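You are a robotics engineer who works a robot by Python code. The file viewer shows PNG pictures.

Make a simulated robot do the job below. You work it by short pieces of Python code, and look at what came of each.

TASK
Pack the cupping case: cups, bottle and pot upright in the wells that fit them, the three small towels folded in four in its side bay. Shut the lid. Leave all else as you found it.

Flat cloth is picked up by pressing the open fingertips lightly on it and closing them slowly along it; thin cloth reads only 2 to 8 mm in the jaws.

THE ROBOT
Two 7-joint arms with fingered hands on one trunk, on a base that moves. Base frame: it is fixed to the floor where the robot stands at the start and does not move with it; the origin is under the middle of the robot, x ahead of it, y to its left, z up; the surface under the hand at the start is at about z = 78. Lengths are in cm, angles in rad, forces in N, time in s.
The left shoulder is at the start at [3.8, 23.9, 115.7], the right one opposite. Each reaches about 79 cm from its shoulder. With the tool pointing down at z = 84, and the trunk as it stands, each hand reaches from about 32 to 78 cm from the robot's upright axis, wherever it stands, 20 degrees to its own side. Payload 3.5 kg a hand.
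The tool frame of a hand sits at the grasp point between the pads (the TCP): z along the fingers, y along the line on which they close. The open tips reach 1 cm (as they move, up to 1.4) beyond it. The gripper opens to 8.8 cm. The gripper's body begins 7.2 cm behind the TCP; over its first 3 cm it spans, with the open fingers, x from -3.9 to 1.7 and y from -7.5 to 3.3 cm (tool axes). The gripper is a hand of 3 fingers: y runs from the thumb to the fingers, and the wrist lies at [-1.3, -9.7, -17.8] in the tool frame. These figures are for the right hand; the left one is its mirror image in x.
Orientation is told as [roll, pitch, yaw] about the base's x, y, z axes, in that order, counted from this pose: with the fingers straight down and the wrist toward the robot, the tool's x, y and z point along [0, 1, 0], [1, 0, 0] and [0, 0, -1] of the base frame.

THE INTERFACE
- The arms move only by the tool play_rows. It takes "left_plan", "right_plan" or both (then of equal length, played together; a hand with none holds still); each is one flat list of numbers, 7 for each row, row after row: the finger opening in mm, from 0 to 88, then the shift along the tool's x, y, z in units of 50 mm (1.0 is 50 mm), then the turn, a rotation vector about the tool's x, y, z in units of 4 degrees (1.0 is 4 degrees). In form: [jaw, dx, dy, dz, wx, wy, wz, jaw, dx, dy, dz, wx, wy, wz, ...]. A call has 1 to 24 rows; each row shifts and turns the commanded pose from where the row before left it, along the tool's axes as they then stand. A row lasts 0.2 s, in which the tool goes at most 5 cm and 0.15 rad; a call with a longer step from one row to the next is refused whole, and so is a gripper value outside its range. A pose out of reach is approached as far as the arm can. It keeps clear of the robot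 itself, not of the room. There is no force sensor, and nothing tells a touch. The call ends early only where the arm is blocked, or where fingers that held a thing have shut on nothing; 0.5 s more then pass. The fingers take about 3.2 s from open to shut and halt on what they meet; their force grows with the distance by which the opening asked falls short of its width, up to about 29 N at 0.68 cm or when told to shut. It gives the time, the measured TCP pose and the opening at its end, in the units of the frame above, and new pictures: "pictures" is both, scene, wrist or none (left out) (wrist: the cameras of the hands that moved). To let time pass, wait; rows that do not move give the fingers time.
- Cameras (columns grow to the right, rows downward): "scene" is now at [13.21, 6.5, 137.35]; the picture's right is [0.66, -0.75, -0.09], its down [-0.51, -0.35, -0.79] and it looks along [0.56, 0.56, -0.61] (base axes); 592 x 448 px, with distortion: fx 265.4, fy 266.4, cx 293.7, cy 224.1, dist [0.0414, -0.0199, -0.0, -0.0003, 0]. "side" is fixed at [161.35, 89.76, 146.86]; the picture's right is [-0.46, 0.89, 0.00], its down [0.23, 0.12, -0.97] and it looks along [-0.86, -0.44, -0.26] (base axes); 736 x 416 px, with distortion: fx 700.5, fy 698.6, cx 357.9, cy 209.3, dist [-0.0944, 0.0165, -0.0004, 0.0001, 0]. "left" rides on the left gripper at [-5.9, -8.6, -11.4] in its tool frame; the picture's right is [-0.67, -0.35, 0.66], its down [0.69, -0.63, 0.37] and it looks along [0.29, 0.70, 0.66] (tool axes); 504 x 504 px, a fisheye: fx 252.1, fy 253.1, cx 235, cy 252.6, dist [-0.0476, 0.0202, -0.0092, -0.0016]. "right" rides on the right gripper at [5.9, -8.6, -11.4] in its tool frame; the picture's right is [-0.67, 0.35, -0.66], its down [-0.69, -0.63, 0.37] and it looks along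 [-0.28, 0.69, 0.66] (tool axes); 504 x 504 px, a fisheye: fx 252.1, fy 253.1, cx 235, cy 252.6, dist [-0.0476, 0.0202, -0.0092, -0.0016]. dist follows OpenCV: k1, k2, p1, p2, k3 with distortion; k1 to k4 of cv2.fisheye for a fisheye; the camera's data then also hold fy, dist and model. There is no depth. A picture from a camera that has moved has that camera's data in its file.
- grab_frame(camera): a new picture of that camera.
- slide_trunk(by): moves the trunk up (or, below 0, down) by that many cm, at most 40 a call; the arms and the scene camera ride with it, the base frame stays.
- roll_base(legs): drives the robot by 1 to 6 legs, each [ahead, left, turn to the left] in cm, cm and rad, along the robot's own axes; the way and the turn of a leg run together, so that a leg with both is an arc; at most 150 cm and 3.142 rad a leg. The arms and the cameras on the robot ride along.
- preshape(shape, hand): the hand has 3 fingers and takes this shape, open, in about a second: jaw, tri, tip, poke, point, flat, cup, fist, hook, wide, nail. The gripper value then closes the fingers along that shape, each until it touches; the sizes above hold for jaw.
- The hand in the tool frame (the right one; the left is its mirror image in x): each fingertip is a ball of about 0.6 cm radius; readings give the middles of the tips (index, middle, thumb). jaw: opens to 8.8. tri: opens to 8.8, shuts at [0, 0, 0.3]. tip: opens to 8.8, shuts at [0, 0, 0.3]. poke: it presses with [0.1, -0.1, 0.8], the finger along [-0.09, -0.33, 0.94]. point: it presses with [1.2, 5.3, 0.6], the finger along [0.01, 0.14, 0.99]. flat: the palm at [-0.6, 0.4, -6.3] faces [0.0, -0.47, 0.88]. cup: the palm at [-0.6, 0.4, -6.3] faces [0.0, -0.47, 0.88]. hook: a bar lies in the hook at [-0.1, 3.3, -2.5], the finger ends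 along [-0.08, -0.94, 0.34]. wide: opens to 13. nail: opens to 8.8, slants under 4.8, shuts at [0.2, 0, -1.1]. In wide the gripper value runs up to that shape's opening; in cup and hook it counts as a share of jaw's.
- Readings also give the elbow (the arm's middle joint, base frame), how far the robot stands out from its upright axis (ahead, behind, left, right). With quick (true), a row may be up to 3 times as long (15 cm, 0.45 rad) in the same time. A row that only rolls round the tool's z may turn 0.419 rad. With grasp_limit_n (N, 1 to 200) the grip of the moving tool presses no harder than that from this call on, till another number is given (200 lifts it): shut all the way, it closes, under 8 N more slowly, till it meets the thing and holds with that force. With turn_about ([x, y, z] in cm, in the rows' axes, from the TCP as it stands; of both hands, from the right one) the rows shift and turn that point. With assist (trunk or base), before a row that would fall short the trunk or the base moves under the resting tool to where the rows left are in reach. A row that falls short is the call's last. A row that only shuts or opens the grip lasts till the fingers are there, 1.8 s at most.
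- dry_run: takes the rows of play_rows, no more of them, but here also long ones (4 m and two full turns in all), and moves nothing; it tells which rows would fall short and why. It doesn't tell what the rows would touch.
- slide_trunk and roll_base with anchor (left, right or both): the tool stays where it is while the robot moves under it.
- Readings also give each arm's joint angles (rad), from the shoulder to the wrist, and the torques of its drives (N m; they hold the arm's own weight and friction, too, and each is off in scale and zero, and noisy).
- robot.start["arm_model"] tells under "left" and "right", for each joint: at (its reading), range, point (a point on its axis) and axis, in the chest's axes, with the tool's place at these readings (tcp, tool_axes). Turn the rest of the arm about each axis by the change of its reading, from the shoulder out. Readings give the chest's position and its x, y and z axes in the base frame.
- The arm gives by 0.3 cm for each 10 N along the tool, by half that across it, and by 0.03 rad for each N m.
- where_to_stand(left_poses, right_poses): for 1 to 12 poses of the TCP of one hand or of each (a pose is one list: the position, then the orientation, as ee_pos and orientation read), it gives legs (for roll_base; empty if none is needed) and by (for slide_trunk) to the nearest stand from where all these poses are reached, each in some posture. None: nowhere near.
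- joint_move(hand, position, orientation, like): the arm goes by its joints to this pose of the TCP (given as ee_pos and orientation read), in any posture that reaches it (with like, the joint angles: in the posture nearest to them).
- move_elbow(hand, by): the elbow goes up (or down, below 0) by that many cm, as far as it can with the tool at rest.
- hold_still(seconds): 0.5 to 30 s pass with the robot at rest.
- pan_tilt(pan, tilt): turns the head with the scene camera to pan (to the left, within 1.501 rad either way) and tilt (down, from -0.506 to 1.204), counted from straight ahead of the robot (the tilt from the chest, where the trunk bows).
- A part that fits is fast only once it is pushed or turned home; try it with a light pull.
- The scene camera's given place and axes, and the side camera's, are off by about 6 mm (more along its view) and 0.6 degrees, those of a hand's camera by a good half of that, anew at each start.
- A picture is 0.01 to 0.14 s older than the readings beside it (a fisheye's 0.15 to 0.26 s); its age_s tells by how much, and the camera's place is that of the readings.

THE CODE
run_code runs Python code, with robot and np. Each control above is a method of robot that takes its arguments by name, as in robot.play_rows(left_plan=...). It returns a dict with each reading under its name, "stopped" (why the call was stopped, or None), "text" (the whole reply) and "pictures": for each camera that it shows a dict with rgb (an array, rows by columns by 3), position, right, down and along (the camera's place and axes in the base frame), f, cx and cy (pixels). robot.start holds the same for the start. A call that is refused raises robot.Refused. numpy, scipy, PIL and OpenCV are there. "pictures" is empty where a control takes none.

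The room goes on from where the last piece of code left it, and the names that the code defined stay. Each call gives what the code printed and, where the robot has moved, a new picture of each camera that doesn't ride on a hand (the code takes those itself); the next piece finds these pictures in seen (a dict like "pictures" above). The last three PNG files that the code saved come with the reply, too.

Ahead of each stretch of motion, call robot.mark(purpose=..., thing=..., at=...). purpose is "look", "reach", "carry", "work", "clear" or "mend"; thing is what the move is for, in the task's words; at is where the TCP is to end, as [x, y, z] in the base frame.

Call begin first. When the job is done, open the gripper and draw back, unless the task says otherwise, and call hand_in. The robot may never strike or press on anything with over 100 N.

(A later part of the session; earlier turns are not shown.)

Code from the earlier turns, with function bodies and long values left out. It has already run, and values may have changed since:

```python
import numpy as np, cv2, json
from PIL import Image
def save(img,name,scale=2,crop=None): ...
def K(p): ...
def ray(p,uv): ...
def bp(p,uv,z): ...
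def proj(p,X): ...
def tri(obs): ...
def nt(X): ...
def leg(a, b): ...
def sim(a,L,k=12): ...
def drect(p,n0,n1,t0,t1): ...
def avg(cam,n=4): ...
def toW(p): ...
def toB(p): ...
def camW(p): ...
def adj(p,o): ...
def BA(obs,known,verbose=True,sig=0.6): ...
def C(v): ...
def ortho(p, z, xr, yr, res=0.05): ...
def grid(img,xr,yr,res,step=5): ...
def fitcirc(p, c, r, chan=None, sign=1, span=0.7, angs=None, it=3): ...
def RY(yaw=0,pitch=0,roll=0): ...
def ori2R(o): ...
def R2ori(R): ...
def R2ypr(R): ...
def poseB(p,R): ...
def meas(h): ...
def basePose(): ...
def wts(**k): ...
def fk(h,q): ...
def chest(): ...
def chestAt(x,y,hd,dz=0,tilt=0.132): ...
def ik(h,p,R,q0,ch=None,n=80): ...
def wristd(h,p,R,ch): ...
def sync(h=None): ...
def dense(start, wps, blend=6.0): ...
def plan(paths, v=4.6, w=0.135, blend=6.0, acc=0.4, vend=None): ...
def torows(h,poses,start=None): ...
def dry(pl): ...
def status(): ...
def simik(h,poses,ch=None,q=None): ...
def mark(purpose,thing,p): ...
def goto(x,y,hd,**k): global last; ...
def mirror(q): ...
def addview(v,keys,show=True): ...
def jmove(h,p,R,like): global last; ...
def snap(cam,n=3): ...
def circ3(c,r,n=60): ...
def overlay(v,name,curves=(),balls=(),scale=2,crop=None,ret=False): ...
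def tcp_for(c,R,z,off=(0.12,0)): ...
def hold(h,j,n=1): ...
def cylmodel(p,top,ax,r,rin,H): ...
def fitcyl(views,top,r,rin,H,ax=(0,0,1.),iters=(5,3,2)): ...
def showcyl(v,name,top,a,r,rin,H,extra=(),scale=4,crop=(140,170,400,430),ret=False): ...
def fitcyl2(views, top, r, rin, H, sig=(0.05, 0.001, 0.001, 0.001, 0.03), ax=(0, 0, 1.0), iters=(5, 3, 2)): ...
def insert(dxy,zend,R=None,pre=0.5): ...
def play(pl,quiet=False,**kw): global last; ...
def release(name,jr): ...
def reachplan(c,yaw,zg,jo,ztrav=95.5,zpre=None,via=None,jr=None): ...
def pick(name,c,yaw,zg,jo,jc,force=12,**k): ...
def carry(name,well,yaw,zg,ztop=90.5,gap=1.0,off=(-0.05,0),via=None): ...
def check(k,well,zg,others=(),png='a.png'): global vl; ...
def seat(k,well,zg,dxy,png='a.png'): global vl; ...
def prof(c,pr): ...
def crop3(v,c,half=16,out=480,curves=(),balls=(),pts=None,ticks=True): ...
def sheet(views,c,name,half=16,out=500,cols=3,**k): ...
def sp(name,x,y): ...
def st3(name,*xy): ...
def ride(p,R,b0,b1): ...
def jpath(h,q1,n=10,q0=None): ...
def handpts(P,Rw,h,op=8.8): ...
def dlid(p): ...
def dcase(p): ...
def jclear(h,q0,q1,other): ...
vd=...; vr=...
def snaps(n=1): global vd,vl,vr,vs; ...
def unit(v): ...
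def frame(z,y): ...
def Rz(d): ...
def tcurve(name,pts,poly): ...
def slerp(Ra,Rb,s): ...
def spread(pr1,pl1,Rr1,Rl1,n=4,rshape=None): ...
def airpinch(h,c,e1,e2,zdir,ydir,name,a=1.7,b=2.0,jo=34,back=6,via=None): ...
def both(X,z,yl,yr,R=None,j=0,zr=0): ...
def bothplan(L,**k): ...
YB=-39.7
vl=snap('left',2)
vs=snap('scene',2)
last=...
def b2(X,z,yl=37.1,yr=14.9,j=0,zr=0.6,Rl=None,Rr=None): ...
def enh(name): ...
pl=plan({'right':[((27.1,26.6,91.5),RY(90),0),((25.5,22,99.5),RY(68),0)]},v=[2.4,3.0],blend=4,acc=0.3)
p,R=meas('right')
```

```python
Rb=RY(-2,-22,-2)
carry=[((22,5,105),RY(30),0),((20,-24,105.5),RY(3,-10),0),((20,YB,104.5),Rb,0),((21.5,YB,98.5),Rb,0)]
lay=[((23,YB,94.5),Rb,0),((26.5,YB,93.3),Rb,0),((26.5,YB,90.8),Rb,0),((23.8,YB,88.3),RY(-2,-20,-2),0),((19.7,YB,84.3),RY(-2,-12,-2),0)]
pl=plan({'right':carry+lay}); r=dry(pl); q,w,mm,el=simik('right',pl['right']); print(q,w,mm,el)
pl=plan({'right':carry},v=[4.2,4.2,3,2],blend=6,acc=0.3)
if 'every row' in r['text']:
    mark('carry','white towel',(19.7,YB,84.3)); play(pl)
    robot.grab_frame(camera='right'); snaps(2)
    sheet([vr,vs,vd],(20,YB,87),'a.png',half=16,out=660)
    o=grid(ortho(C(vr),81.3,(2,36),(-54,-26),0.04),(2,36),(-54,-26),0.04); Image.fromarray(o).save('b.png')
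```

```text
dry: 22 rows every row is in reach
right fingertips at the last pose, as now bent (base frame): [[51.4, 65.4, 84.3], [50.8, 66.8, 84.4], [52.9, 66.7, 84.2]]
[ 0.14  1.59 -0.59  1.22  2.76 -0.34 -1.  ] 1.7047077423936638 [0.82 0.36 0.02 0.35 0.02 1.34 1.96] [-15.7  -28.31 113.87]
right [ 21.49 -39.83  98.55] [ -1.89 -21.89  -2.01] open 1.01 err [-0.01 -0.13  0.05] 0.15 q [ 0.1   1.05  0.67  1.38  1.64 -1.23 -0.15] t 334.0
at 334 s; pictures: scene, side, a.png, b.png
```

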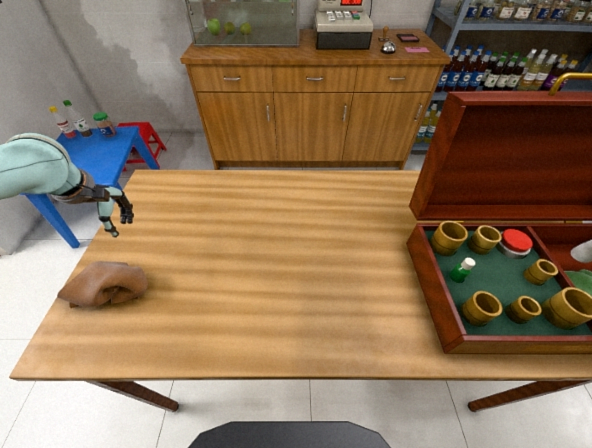

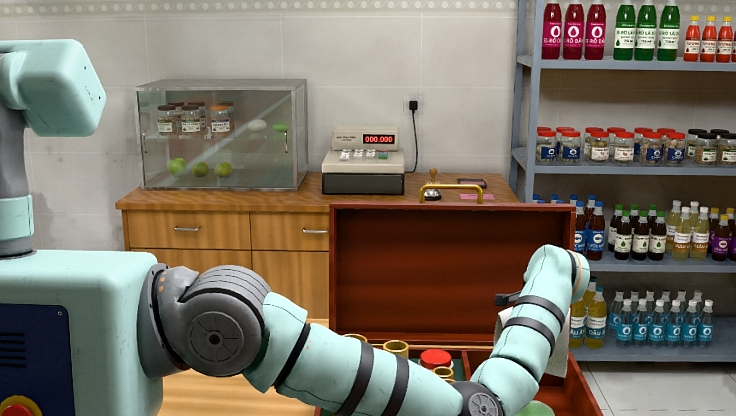

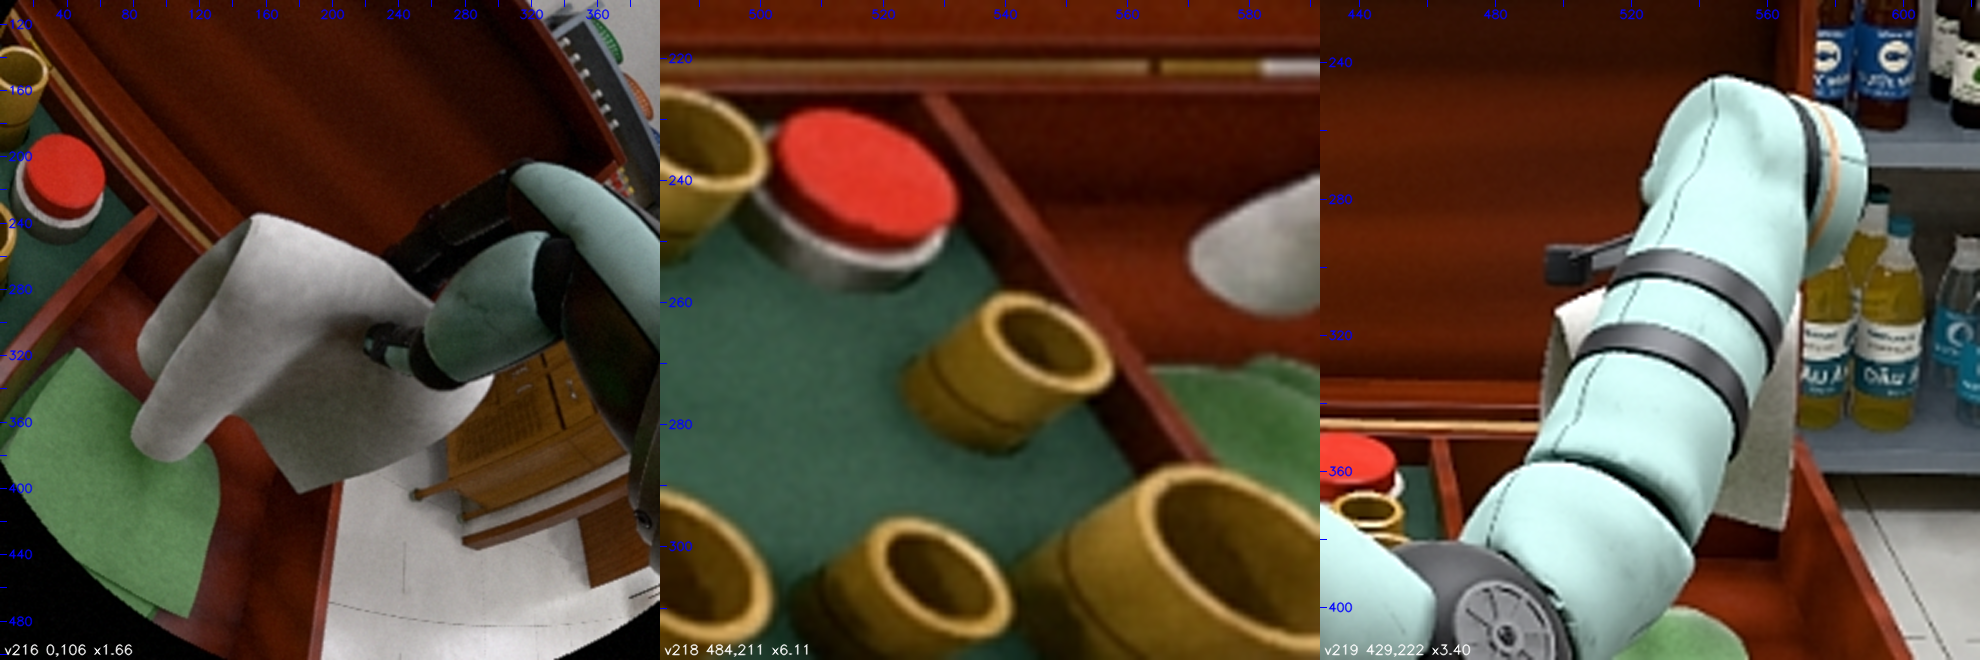

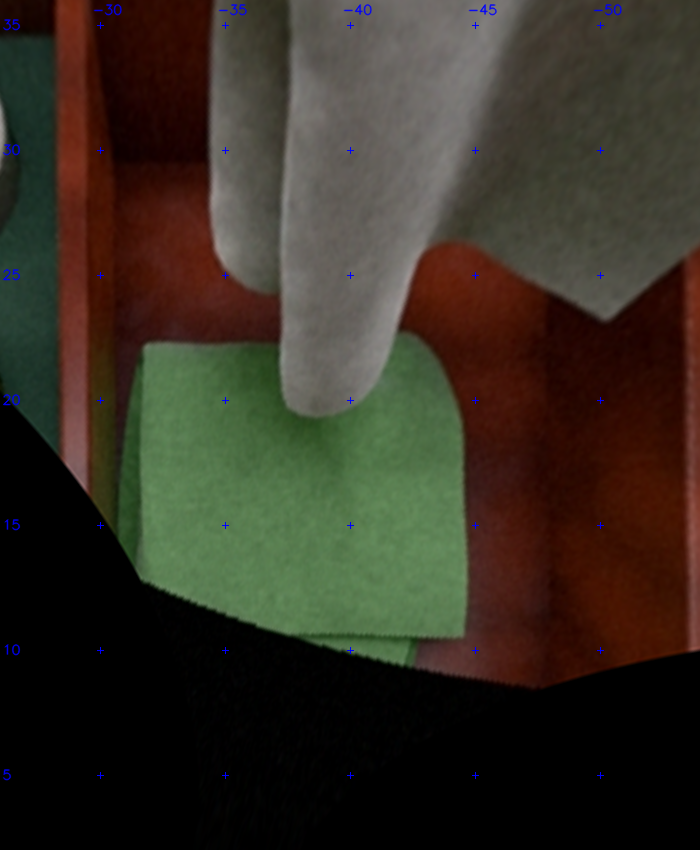

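```python
status(); print(last['right_fingertips'])
print(st3('a.png',(299,492),(1787,528)))
print(st3('a.png',(137,360),(1190,275)))
q0=np.array(last['right_joint angles'])
for p_,R_,j in lay:
    q0,e,el=ik('right',p_,R_,q0); print(p_,q0,round(e,2),el,'wrist',np.array(p_)+R_@[-1.3,-9.7,-17.8])
r=dry(plan({'right':lay}))
```

```text
left [27.27 62.82 89.99] [ 0.11 16.1  -0.  ] open 3.63 err [-0.03 -0.18 -0.01] 0.15 q [ 1.23  1.4  -1.28  1.66  1.72 -1.17  0.93] elbow [ -2.79  75.38 117.3 ]
right [ 21.49 -39.83  98.55] [ -1.89 -21.89  -2.01] open 1.01 err [-0.01 -0.13  0.05] 0.15 q [ 0.1   1.05  0.67  1.38  1.64 -1.23 -0.15] elbow [-17.01 -25.18 101.7 ]
t 334.0 stopped None
[[0.47, 1.05, 0.3], [-0.77, 1.42, 0.35], [-0.63, -0.63, 0.03]]
[ 20.17 -46.44  87.03] [0.11, 0.11]
[ 20.17 -46.44  87.03]
[ 22.86 -35.03  85.35] [0.58, 0.58]
[ 22.86 -35.03  85.35]
(23, -39.7, 94.5) [ 0.16  0.98  0.61  1.32  1.57 -1.16 -0.24] 0.01 [-15.55 -24.22  99.66] wrist [  7.31 -39.83 107.4 ]
(26.5, -39.7, 93.3) [ 0.3   0.98  0.52  1.18  1.53 -1.12 -0.3 ] 0.01 [-12.09 -23.63  99.93] wrist [ 10.81 -39.83 106.2 ]
(26.5, -39.7, 90.8) [ 0.3   0.94  0.52  1.15  1.52 -1.08 -0.38] 0.01 [-11.96 -22.96  98.93] wrist [ 10.81 -39.83 103.7 ]
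(23.8, -39.7, 88.3) [ 0.21  0.91  0.55  1.2   1.53 -1.08 -0.38] 0.0 [-14.23 -22.79  97.84] wrist [  8.57 -39.85 101.74]
(19.7, -39.7, 84.3) [ 0.12  0.91  0.53  1.23  1.52 -1.14 -0.33] 0.01 [-16.62 -22.97  97.53] wrist [  6.49 -39.92  99.73]
dry: 7 rows every row is in reach
right fingertips at the last pose, as now bent (base frame): [[51.5, 65.5, 84.2], [50.7, 66.6, 84.3], [52.7, 67.2, 84.2]]
at 334 s; pictures: scene, side
```

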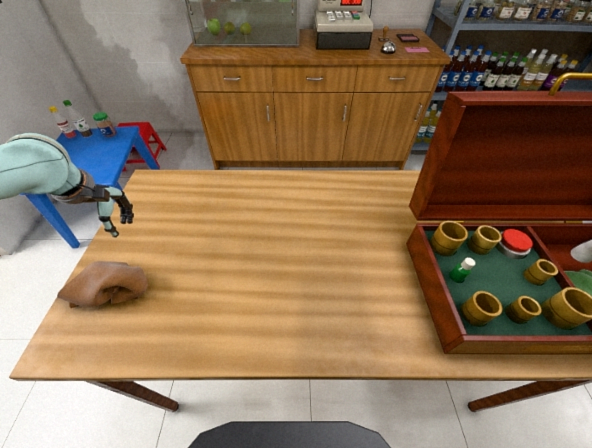

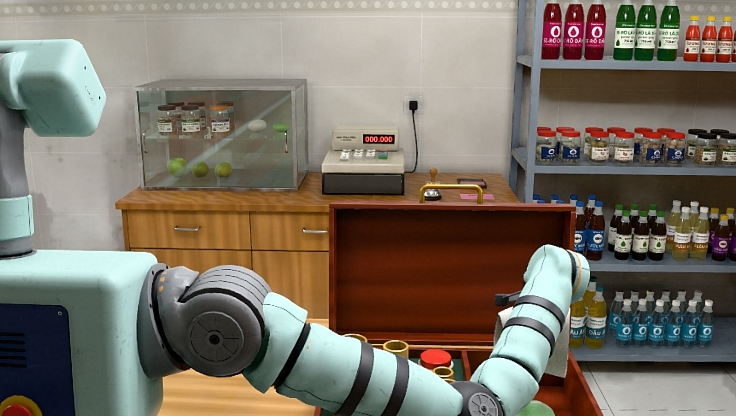

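```python
yb=-39.2; Rb2=RY(-2,-26,-2)
pl=plan({'right':[((24.5,yb,95.2),Rb,0),((29.8,yb,93.2),Rb2,0),((29.8,yb,90.6),Rb2,0),((26.5,yb,88.6),Rb2,0)]},v=[2.2,2.0,1.3,1.5],blend=1.8,acc=0.3)
if 'every row' in dry(pl)['text']:
    mark('carry','white towel',(19.7,YB,84.3)); play(pl)
    robot.grab_frame(camera='right'); snaps(2); print(last['right_fingertips'])
    sheet([vr,vs,vd],(25,YB,83),'a.png',half=13,out=660)
    o=grid(ortho(C(vr),79,(10,40),(-54,-26),0.04),(10,40),(-54,-26),0.04); Image.fromarray(o).save('b.png')
```

```text
dry: 10 rows every row is in reach
right fingertips at the last pose, as now bent (base frame): [[45.5, 62.3, 88.8], [44.7, 63.4, 88.9], [46.6, 64.0, 88.4]]
right [ 26.43 -39.32  88.64] [ -2.41 -26.01  -1.78] open 1.01 err [-0.07 -0.12  0.04] 0.37 q [ 0.26  0.87  0.56  1.15  1.55 -0.99 -0.5 ] t 336.9
[[0.47, 1.05, 0.3], [-0.77, 1.42, 0.35], [-0.63, -0.63, 0.03]]
at 337 s; pictures: scene, side, a.png, b.png
```

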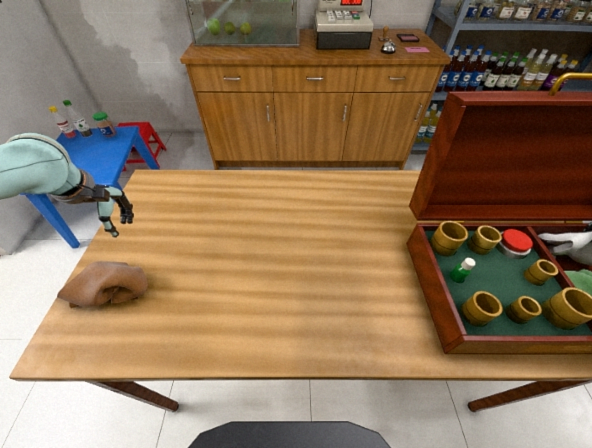

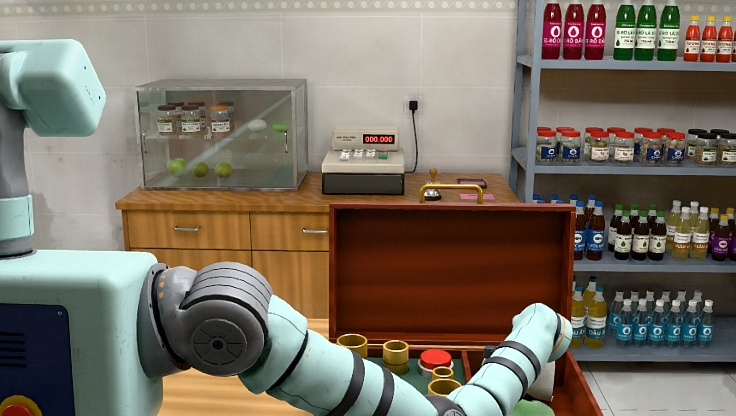

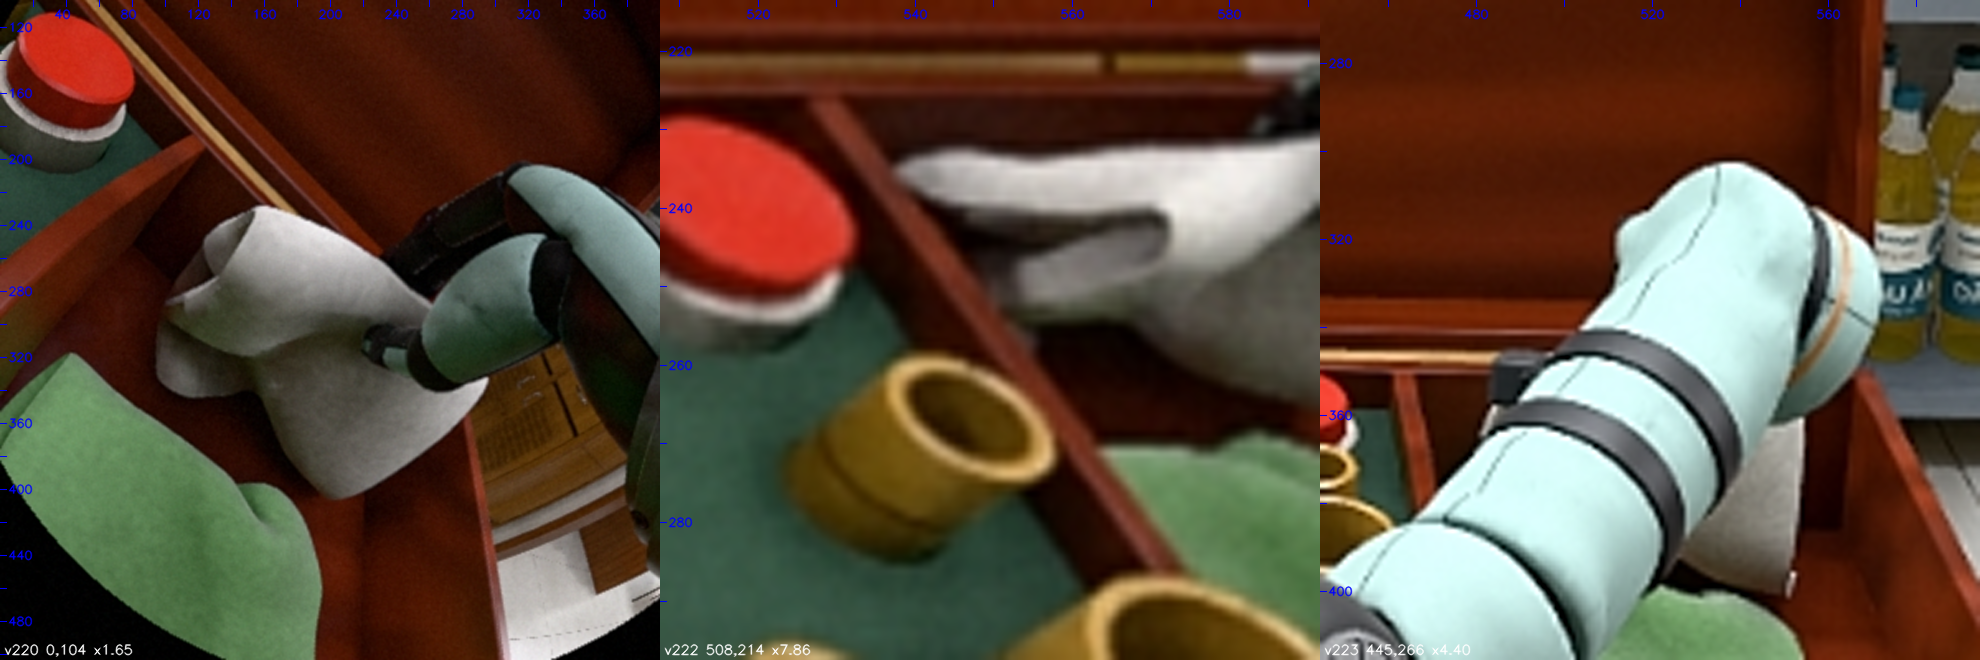

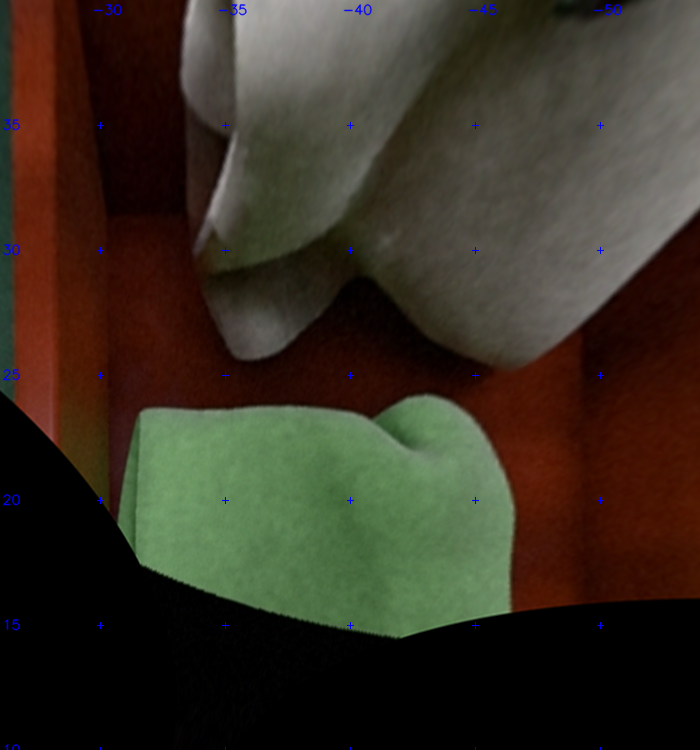

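```python
pl=plan({'right':[((21.2,yb,88.6),RY(-2,-24,-2),0),((18.3,yb,86.6),RY(-2,-18,-2),0),((17.6,yb,84.5),RY(-2,-14,-2),0)]},v=[1.8,1.5,1.2],blend=2.5,acc=0.3)
if 'every row' in dry(pl)['text']:
    play(pl)
    robot.grab_frame(camera='right'); snaps(2); print(last['right_fingertips'])
    sheet([vr,vs,vd],(22,YB,82),'a.png',half=13,out=660)
```

```text
dry: 8 rows every row is in reach
right fingertips at the last pose, as now bent (base frame): [[53.6, 65.9, 84.5], [52.8, 67.0, 84.5], [54.8, 67.6, 84.4]]
right [ 17.57 -39.3   84.59] [ -2.01 -13.98  -1.72] open 1.01 err [-0.03 -0.1   0.09] 0.28 q [ 0.02  0.88  0.59  1.31  1.57 -1.12 -0.35] t 338.9
[[0.54, 1.03, 0.24], [-0.74, 1.23, 0.26], [-0.68, -0.68, 0.09]]
at 339 s; pictures: scene, side, a.png
```

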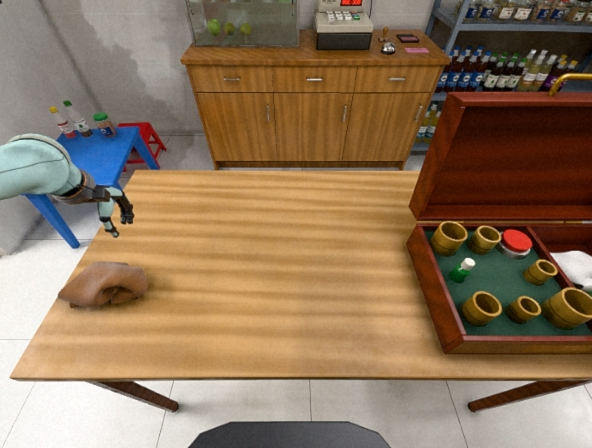

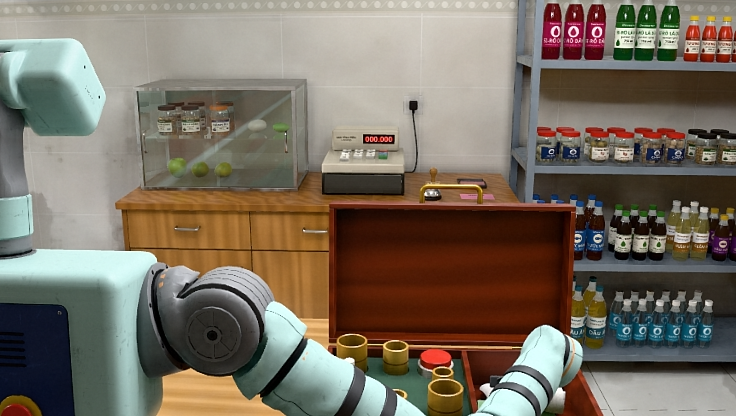

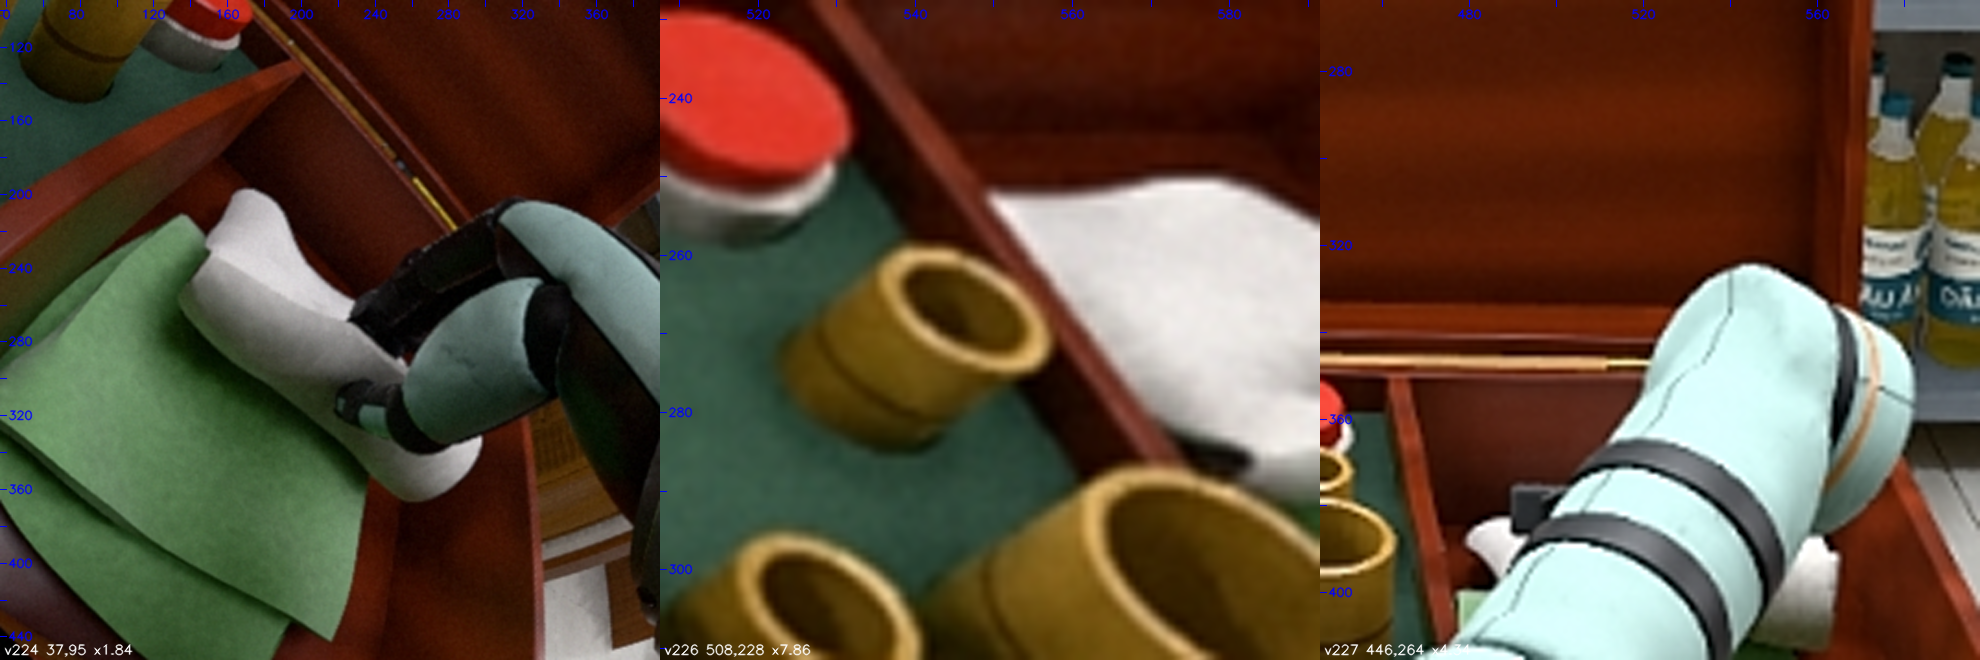

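```python
pl=plan({'right':[((16.5,yb,84.7),RY(-2,-14,-2),20),((15.0,yb,85.8),RY(-2,-14,-2),30),((15,yb,91),RY(-2,-12,-2),32),((17,-37,99),RY(0,-8,0),36)]},v=[1.2,1.5,3,3.5],blend=1.5)
if 'every row' in dry(pl)['text']:
    mark('clear','white towel',(17,-37,99)); play(pl)
    robot.grab_frame(camera='right'); snaps(3)
    sheet([vr,vs,vd],(20,YB,82),'a.png',half=13,out=660)
    o=grid(ortho(C(vr),82,(2,36),(-54,-26),0.04),(2,36),(-54,-26),0.04); Image.fromarray(o).save('b.png')
```

```text
dry: 11 rows every row is in reach
right fingertips at the last pose, as now bent (base frame): [[55.2, 64.1, 98.9], [54.4, 65.2, 98.9], [56.3, 65.8, 98.8]]
right [ 16.97 -37.05  98.97] [-0.   -8.19  0.11] open 3.47 err [-0.03 -0.05 -0.03] 0.22 q [-0.08  1.22  0.65  1.49  1.81 -1.4   0.07] t 342.1
at 342 s; pictures: scene, side, a.png, b.png
```

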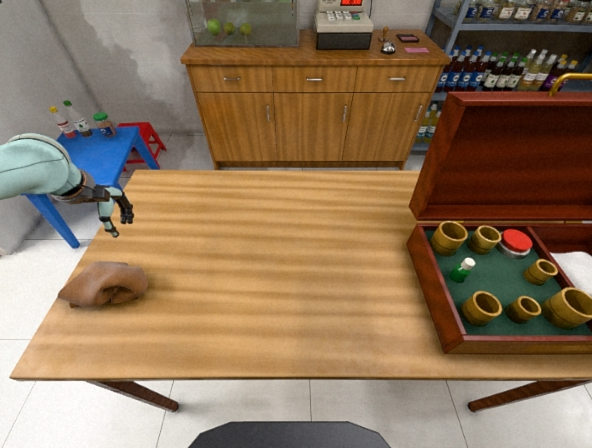

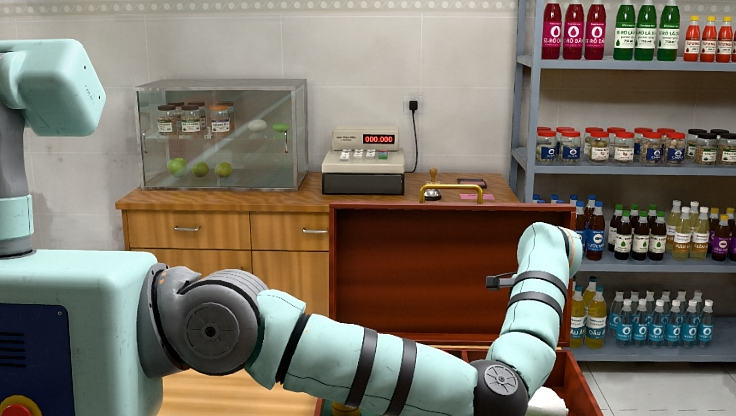

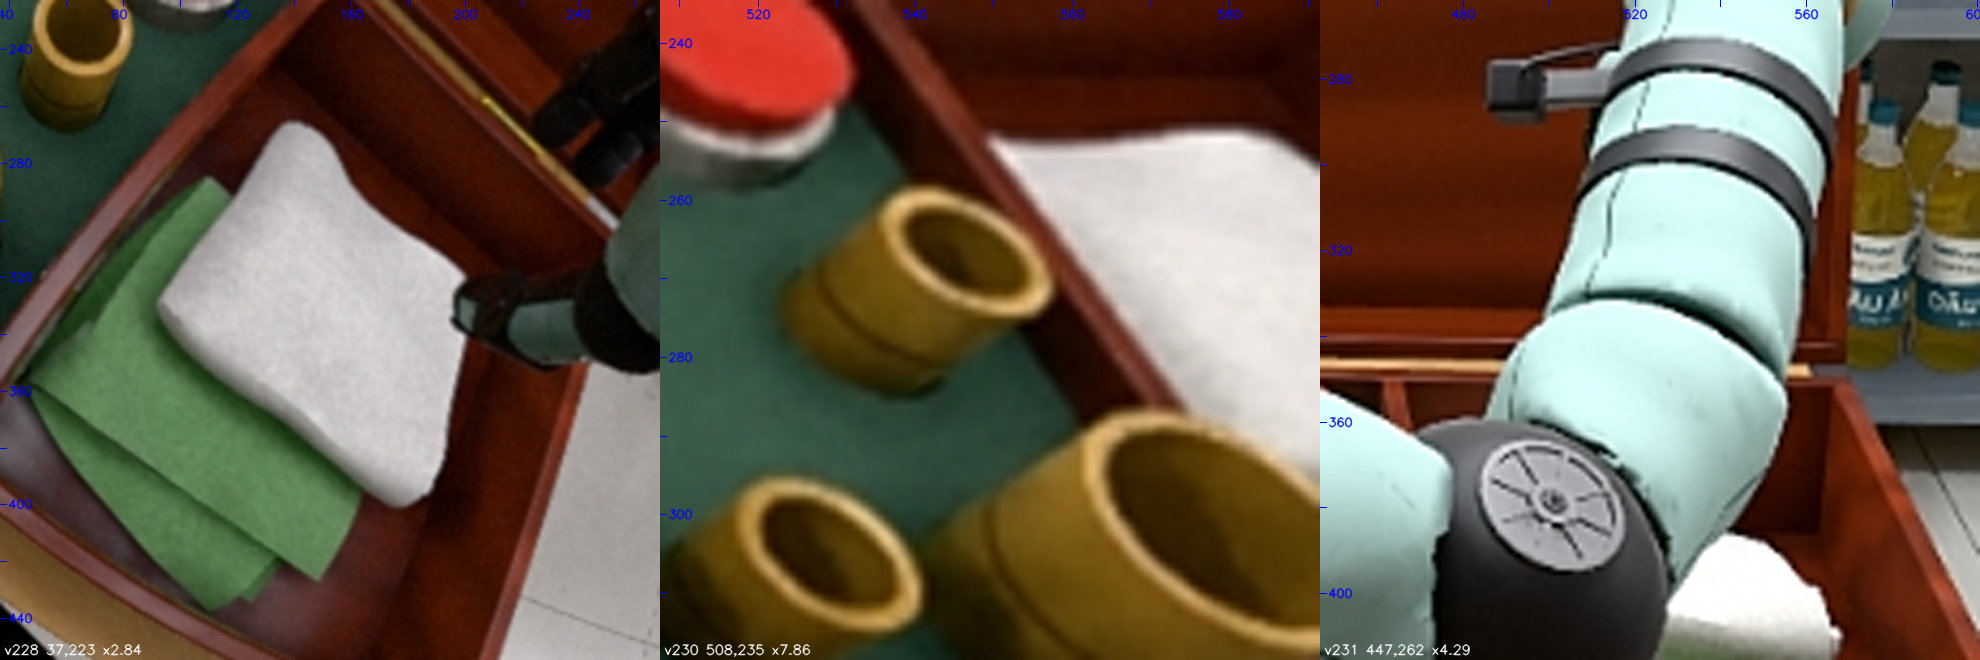

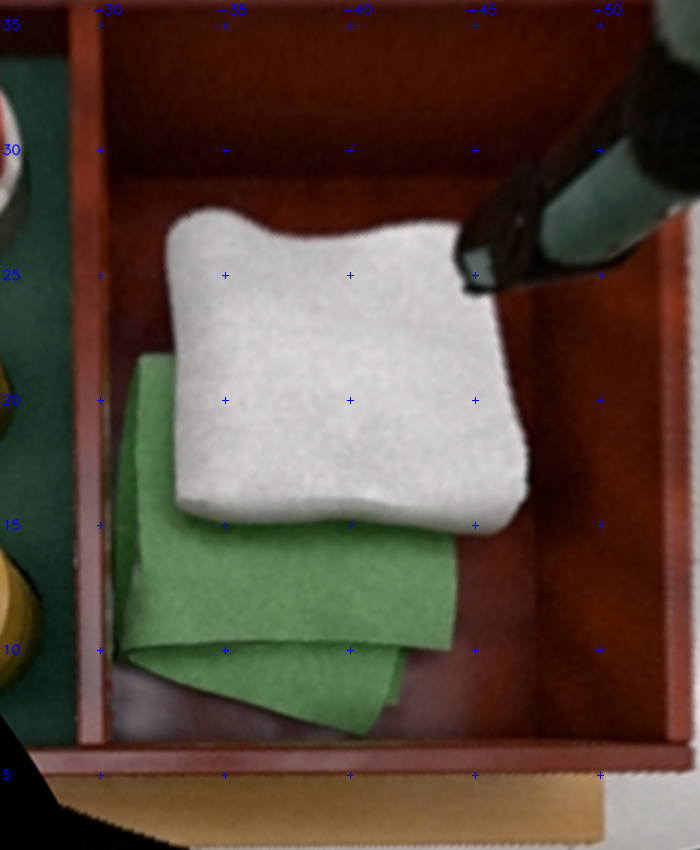

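```python
sheet([vl,vs,'v200'],(23,66,80),'a.png',half=8,out=660,cols=3)
im=np.array(Image.open('a.png')).astype(float); Image.fromarray(np.clip(im*1.35,0,255).astype(np.uint8)).save('a.png')
print(C(vl)['position'])
```

```text
[ 22.25  56.69 102.67]
at 342 s; pictures: a.png
```

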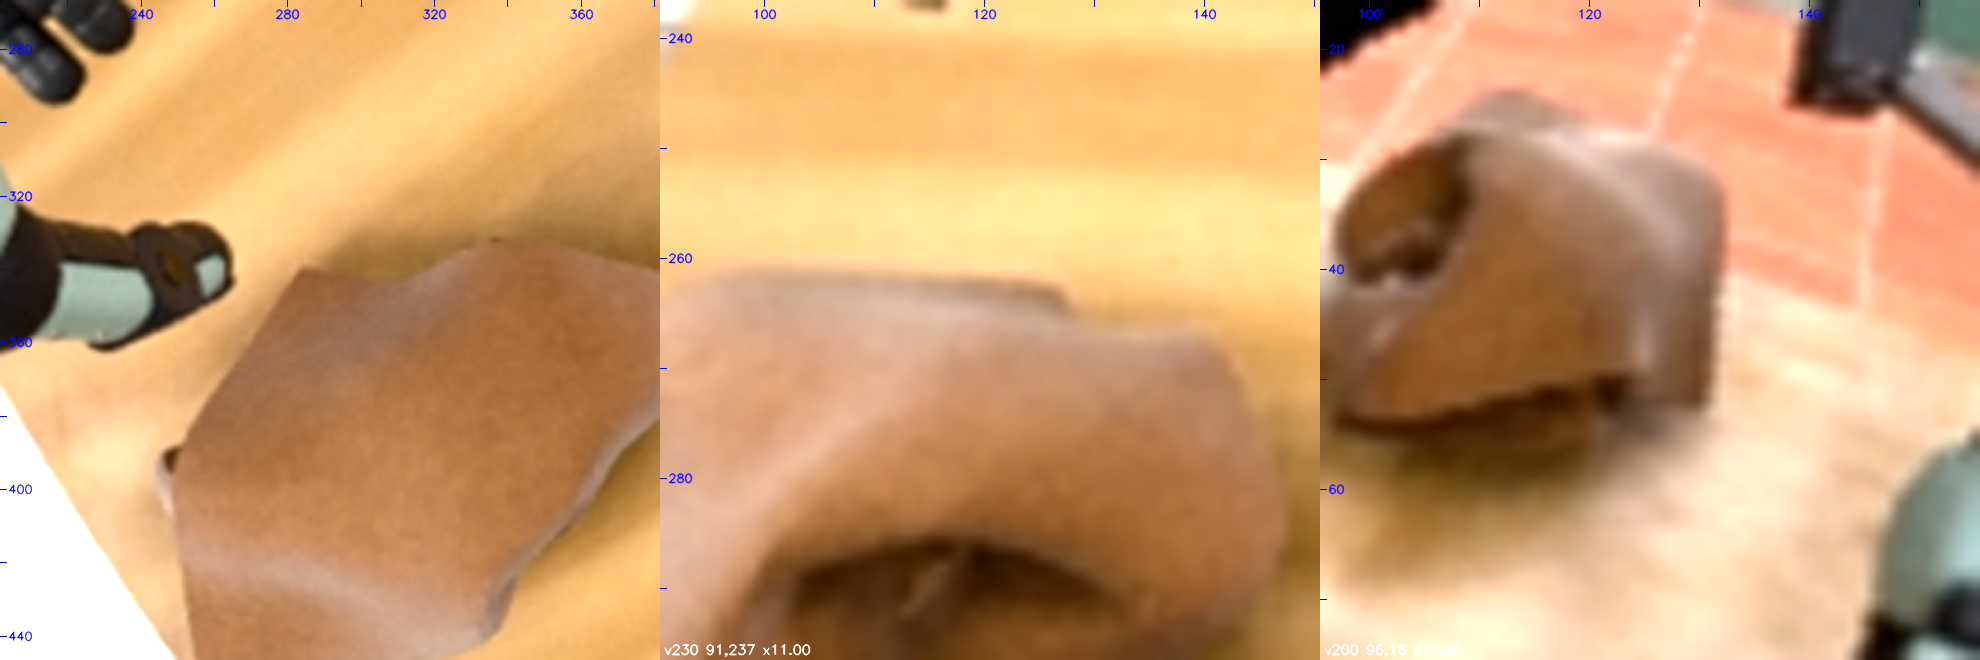

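```python
cB=st3('a.png',(303,268),(1060,292),(1705,404))
st3('a.png',(303,268),(1705,404))
print('edge1');E1=tcurve('a.png',[(275,310),(245,355),(215,400),(185,440),(174,480)],[(1705,404),(1714,330),(1722,260),(1724,210),(1710,175),(1680,150),(1640,135),(1580,125)])
print('edge1s');E1=tcurve('a.png',[(275,310),(245,355),(215,400),(185,440),(174,480)],[(1060,290),(1000,282),(900,275),(800,271),(740,270),(700,280),(665,310)])
print('edge2');E2=tcurve('a.png',[(330,273),(360,278),(400,280),(440,264),(480,242),(520,240)],[(1705,404),(1660,406),(1642,403),(1636,378),(1580,384),(1500,404),(1420,423)])
```

```text
[24.94 66.14 78.69] [0.14, 0.03, 0.13]
[24.95 66.16 78.69] [0.13, 0.13]
edge1
(275, 310) [24.54 67.34 79.19] [0.0, 0.0] [1709.  368.]
(245, 355) [23.87 68.15 80.6 ] [0.0, 0.0] [1717.  306.]
(215, 400) [23.23 68.94 81.86] [0.0, 0.0] [1722.  250.]
(185, 440) [22.73 69.87 82.63] [0.0, 0.0] [1724.  210.]
(174, 480) [21.96 70.44 83.19] [0.0, 0.0] [1711.  178.]
edge1s
(275, 310) [24.47 67.04 79.86] [0.0, 0.0] [982. 281.]
(245, 355) [23.84 67.9  81.08] [0.01, 0.01] [900. 275.]
(215, 400) [23.22 68.74 82.19] [0.01, 0.01] [818. 272.]
(185, 440) [22.72 69.6  83.04] [0.0, 0.0] [741. 270.]
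(174, 480) [21.96 70.53 83.07] [0.0, 0.0] [676. 301.]
edge2
(330, 273) [24.49 65.53 78.85] [0.0, 0.0] [1694.  404.]
(360, 278) [23.86 64.91 78.89] [0.0, 0.0] [1670.  406.]
(400, 280) [23.13 63.96 79.15] [0.0, 0.0] [1644.  403.]
(440, 264) [22.8  62.66 79.87] [0.0, 0.0] [1640.  396.]
(480, 242) [22.59 61.38 80.51] [0.0, 0.0] [1639.  392.]
(520, 240) [22.   60.47 81.1 ] [0.0, 0.0] [1625.  379.]
at 342 s; pictures: none, as the robot has not moved
```

```python
Rs=RY(-10,46,0)
pl=plan({'left':[((26.8,64.3,86),RY(-5,33),35),((25.6,65.5,82.3),Rs,34),((25.0,65.6,80.5),Rs,34),((22.8,66.0,80.5),Rs,34)],
         'right':[((18,-20,103),RY(8,-3,15),40),((23,4,100.5),RY(14,0,40),44),((24,8,99.4),RY(15,0,44),45),((24.5,10,99),RY(15,0,45),45)]},v=[4.5,4.5,2,1.2],blend=1.5)
for h in pl:
    q,w,mm,el=simik(h,pl[h]); print(h,q,w,mm,el)
if 'every row' in dry(pl)['text']:
    mark('reach','brown towel',(22.8,66,80.5)); play(pl); status()
    robot.grab_frame(camera='left'); snaps(2)
    tips=[meas('left')[0]+meas('left')[1]@np.array(t) for t in last['left_fingertips']]; print(tips)
    sheet([vl,vs,vr],(23,66,80),'a.png',half=7,out=660,cols=3,balls=[(p,.6) for p in tips])
```

```text
left [ 1.19  1.08 -1.39  1.11  2.11 -1.57  0.54] 0.04983511993296029 [1.71 1.19 1.18 0.91 0.71 1.22 2.12] [  2.9   70.07 111.14]
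right [ 0.65  1.02 -0.35  1.92  1.8  -1.13  0.98] 0.032311221712186255 [1.05 1.18 1.94 0.55 0.79 1.41 2.02] [ -3.9  -21.49 102.7 ]
dry: 15 rows every row is in reach
left fingertips at the last pose, as now bent (base frame): [[90.4, -31.4, 78.5], [90.8, -32.9, 78.4], [93.8, -31.1, 82.1]]
right fingertips at the last pose, as now bent (base frame): [[66.4, 17.0, 99.1], [65.7, 17.8, 98.1], [69.9, 20.3, 98.8]]
left [22.77 65.91 80.52] [-9.69 45.72  0.11] open 3.51 err [-0.03 -0.09  0.02] 0.37 q [ 1.18  1.1  -1.37  1.15  2.09 -1.57  0.57] t 346.3
right [24.5   9.92 98.95] [15.12 -0.23 44.81] open 4.33 err [ 0.   -0.08 -0.05] 0.32 q [ 0.63  1.02 -0.33  1.93  1.81 -1.13  0.98] t 346.3
left [22.77 65.91 80.52] [-9.69 45.72  0.11] open 3.51 err [-0.03 -0.09  0.02] 0.37 q [ 1.18  1.1  -1.37  1.15  2.09 -1.57  0.57] elbow [  2.5   70.77 111.3 ]
right [24.5   9.92 98.95] [15.12 -0.23 44.81] open 4.33 err [ 0.   -0.08 -0.05] 0.32 q [ 0.63  1.02 -0.33  1.93  1.81 -1.13  0.98] elbow [ -4.3  -21.37 102.8 ]
t 346.3 stopped None
[array([24.05, 65.18, 78.64]), array([24.26, 66.56, 78.7 ]), array([20.97, 66.2 , 82.08])]
at 346 s; pictures: scene, side, a.png
```

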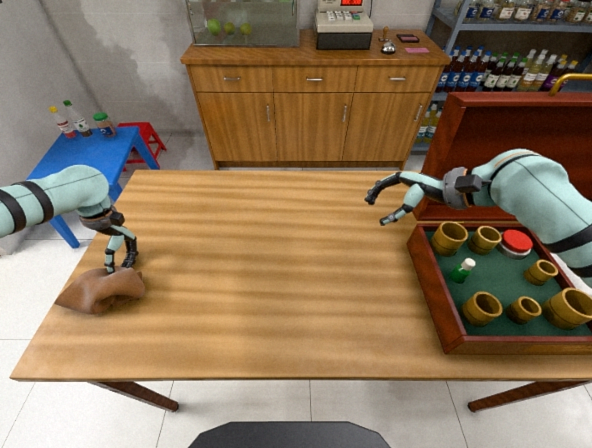

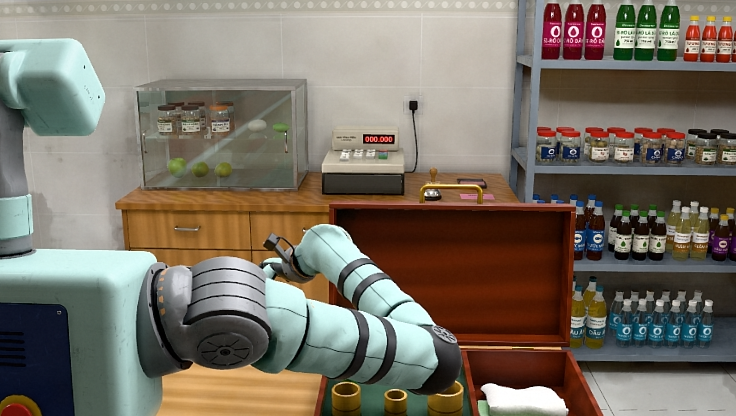

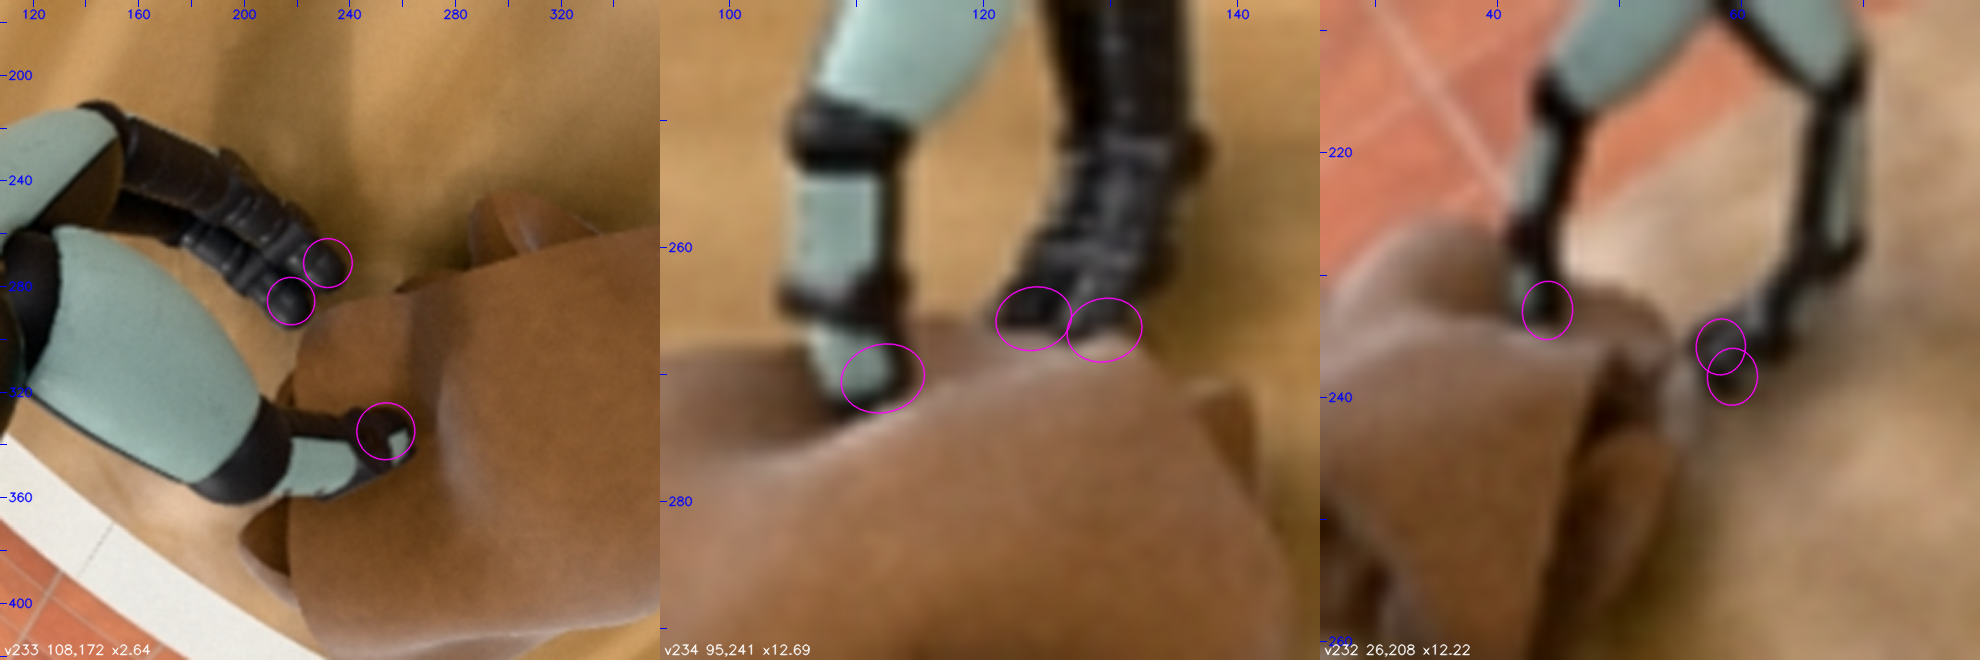

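```python
snaps(4)
sheet([vl,vr],(22.5,66,80),'a.png',half=6,out=900,cols=2)
im=np.array(Image.open('a.png')).astype(float); Image.fromarray(np.clip(im*1.5,0,255).astype(np.uint8)).save('a.png')
sheet([vl,vs,vr],(19,67,80),'b.png',half=12,out=660,cols=3)
print(C(vl)['position'])
```

```text
[23.58 59.56 94.  ]
at 346 s; pictures: a.png, b.png
```

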